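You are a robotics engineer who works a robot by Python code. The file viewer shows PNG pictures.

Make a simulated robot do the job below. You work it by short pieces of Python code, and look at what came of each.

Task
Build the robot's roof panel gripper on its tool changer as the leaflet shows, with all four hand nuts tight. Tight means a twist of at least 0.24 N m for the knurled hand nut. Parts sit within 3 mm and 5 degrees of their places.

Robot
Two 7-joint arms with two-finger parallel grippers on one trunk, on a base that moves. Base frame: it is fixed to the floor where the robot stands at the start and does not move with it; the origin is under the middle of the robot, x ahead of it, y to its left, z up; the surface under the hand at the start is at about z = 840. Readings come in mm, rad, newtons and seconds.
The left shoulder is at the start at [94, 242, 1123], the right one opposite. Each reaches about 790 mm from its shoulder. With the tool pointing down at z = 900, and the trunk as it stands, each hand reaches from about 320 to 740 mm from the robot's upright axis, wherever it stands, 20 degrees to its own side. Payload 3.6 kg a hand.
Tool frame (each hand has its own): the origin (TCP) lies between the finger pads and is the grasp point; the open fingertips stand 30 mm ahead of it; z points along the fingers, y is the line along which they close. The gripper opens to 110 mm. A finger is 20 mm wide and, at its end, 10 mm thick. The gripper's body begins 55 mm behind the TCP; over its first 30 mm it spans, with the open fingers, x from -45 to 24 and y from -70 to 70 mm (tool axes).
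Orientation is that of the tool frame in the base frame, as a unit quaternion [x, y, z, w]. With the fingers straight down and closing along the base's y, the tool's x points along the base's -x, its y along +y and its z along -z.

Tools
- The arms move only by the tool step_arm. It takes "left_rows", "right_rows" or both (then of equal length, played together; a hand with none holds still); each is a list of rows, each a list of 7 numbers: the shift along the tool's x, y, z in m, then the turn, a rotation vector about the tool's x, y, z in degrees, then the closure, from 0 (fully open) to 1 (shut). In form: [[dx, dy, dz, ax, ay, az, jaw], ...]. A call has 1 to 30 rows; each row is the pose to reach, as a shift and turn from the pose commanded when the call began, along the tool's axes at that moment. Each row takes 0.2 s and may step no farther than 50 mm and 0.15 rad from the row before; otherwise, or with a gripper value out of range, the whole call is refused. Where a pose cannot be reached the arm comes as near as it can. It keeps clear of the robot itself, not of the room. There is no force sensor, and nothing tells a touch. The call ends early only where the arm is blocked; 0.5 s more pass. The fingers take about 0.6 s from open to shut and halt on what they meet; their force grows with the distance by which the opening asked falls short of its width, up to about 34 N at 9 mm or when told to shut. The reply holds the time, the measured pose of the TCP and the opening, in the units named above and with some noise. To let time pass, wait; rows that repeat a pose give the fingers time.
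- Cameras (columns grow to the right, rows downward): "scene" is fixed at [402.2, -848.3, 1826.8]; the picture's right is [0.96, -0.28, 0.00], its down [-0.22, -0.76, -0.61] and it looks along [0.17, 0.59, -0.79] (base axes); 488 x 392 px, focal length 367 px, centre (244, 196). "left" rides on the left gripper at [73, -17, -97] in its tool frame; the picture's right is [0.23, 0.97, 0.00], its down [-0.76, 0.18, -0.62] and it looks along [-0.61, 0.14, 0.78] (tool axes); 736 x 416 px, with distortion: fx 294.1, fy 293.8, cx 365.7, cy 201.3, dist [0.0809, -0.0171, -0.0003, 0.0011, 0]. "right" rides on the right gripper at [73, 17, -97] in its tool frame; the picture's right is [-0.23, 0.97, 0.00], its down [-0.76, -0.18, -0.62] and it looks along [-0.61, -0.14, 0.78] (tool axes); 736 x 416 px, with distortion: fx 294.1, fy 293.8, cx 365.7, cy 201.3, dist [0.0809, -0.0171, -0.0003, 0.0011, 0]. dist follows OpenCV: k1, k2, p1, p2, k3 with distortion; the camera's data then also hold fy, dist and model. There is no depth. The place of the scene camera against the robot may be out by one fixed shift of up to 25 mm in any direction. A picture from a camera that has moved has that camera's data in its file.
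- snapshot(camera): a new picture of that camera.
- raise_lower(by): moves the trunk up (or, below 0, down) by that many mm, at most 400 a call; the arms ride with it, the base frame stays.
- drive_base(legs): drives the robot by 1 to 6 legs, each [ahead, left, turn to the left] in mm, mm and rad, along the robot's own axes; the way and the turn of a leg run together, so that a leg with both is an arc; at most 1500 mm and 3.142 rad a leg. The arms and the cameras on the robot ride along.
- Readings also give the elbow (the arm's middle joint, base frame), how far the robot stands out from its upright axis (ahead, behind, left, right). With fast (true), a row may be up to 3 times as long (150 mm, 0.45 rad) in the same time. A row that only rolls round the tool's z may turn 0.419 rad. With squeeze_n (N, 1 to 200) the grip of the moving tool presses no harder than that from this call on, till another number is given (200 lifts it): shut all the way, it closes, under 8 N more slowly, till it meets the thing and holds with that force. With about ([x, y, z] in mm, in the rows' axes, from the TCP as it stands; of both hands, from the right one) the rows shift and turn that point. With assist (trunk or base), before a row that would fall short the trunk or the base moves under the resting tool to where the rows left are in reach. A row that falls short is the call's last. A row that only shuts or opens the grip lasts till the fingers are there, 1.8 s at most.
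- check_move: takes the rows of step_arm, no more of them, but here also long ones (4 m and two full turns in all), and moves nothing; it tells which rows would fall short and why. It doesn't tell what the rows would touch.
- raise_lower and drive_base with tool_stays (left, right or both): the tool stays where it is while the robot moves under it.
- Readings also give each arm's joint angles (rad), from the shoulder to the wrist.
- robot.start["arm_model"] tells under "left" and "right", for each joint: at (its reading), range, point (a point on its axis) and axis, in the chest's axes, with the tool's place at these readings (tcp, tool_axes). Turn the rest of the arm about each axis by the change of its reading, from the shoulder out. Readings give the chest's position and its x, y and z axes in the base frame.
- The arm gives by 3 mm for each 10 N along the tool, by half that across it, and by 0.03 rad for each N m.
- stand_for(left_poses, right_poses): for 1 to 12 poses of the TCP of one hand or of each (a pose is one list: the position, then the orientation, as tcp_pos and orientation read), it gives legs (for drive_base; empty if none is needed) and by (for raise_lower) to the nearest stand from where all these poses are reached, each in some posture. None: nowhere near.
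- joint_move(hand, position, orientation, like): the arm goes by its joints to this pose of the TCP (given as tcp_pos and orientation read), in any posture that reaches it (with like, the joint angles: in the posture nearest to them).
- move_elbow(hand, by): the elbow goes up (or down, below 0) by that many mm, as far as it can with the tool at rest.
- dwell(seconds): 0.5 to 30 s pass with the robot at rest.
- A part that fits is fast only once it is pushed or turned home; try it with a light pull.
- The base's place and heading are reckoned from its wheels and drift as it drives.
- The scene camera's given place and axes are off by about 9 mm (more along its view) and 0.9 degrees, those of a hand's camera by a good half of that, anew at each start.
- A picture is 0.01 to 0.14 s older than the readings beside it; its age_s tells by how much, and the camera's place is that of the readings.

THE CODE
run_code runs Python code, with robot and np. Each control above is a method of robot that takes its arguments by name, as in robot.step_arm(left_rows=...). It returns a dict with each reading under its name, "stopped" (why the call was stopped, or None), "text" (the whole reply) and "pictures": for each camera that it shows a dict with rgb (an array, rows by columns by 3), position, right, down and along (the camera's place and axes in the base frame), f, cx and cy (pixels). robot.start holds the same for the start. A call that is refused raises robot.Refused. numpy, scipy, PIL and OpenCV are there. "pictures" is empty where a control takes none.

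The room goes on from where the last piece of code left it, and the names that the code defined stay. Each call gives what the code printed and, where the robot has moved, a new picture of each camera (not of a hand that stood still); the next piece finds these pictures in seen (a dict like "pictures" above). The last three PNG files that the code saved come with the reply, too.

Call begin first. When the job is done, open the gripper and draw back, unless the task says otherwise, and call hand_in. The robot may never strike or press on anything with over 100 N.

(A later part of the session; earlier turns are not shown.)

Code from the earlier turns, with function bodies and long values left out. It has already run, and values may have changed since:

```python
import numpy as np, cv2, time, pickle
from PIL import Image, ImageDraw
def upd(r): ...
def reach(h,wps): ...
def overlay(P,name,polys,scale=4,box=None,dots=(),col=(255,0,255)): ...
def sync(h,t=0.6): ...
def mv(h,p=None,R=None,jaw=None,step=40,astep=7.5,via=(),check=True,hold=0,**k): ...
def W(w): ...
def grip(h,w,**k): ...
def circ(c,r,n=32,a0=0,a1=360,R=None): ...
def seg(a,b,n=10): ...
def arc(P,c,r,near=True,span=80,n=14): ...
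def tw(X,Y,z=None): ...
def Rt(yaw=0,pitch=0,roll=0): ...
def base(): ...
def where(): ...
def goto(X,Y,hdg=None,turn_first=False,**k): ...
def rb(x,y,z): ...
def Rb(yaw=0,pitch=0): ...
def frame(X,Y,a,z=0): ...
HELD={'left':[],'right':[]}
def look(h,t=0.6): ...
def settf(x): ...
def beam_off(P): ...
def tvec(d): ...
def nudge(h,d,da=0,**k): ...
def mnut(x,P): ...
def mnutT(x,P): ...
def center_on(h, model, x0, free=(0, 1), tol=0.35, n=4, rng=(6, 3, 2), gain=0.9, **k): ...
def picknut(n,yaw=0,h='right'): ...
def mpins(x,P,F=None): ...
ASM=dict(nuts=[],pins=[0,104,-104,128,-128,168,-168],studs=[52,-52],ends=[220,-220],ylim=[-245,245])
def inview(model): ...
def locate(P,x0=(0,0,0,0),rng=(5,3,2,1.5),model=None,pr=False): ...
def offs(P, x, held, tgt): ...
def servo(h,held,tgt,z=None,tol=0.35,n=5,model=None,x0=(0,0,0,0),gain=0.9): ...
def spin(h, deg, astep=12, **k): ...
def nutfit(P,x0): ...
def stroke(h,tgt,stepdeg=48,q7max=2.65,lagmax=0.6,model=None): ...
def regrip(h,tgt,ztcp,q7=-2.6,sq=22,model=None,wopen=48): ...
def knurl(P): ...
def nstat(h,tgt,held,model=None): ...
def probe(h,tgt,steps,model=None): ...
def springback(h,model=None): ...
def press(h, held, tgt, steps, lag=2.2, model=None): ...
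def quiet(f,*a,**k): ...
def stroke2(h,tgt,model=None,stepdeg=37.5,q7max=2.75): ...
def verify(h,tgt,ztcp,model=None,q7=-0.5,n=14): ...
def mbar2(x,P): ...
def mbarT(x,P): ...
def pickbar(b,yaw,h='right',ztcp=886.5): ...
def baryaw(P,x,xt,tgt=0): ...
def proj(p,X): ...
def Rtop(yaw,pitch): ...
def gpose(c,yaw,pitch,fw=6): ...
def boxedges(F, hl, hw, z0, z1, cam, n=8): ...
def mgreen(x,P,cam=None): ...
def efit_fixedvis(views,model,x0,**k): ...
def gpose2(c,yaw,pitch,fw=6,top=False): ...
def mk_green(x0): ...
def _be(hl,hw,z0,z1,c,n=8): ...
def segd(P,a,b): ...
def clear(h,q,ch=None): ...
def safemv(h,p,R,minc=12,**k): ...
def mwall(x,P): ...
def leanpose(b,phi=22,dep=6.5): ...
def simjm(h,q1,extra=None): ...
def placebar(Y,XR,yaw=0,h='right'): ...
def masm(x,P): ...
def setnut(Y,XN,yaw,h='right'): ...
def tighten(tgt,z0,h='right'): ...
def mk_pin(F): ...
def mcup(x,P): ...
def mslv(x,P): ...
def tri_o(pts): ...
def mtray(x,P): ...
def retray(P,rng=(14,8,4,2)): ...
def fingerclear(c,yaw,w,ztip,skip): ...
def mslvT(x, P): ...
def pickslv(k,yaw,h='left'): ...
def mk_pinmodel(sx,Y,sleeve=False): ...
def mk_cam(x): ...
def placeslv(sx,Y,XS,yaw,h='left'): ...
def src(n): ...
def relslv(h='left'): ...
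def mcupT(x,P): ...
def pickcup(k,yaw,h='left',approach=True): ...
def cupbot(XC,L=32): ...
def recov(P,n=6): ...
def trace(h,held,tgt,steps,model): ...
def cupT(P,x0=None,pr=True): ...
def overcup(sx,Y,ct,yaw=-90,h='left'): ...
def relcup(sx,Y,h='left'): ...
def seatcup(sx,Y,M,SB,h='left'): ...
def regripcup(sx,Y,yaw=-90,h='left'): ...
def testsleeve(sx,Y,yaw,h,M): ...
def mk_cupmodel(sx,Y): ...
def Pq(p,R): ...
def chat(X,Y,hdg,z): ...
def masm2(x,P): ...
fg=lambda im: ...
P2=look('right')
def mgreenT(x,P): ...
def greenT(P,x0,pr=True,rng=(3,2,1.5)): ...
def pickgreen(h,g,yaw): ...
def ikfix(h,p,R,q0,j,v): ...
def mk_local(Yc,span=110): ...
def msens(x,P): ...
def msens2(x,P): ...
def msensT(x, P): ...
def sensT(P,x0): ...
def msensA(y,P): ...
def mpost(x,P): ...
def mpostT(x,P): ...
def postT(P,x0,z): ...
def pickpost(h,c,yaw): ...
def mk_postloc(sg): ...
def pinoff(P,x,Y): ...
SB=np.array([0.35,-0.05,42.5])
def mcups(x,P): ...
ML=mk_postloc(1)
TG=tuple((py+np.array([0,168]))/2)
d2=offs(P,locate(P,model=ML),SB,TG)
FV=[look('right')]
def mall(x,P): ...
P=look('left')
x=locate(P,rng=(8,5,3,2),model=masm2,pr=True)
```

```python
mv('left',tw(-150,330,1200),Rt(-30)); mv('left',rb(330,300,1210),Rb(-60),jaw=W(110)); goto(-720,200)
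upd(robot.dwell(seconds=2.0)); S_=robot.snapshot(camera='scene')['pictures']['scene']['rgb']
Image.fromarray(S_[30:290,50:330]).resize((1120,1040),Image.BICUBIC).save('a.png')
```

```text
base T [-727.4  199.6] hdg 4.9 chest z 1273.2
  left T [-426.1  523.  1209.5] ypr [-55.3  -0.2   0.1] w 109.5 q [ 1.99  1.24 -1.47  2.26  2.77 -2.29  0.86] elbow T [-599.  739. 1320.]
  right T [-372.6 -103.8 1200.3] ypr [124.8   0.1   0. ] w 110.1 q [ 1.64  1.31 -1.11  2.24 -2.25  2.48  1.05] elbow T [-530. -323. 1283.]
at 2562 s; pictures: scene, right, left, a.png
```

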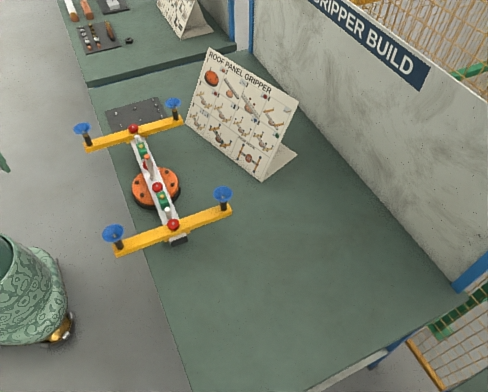

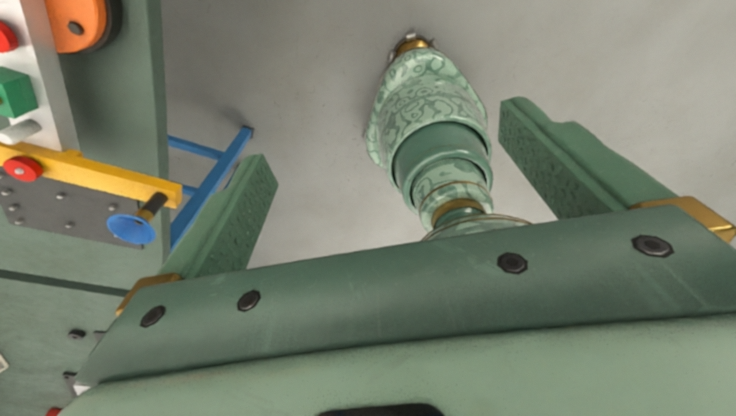

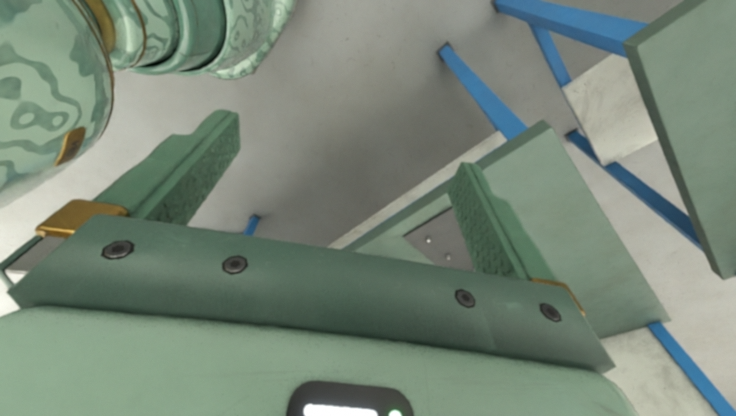

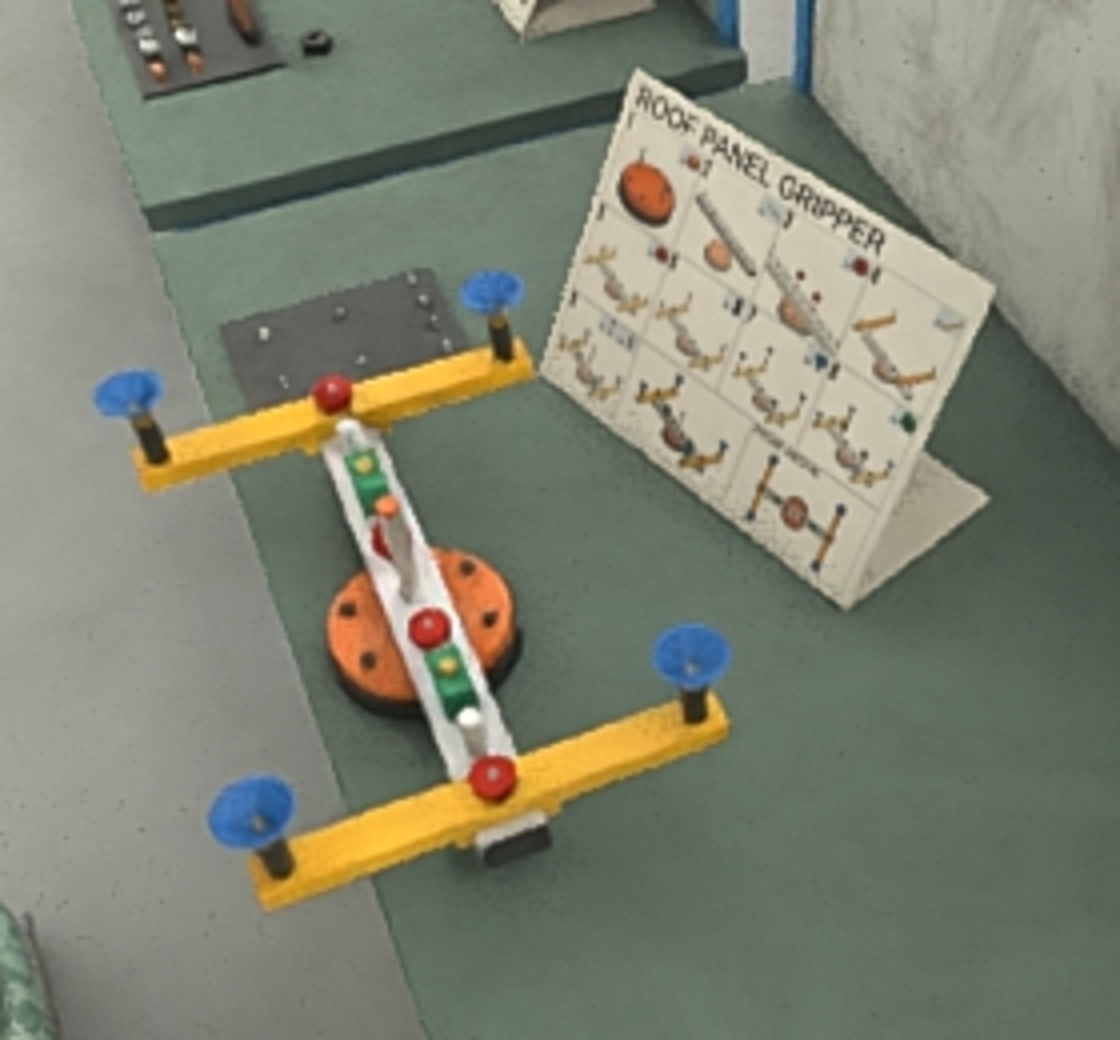

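Request:
hand_in()

```text
Handed in.
```

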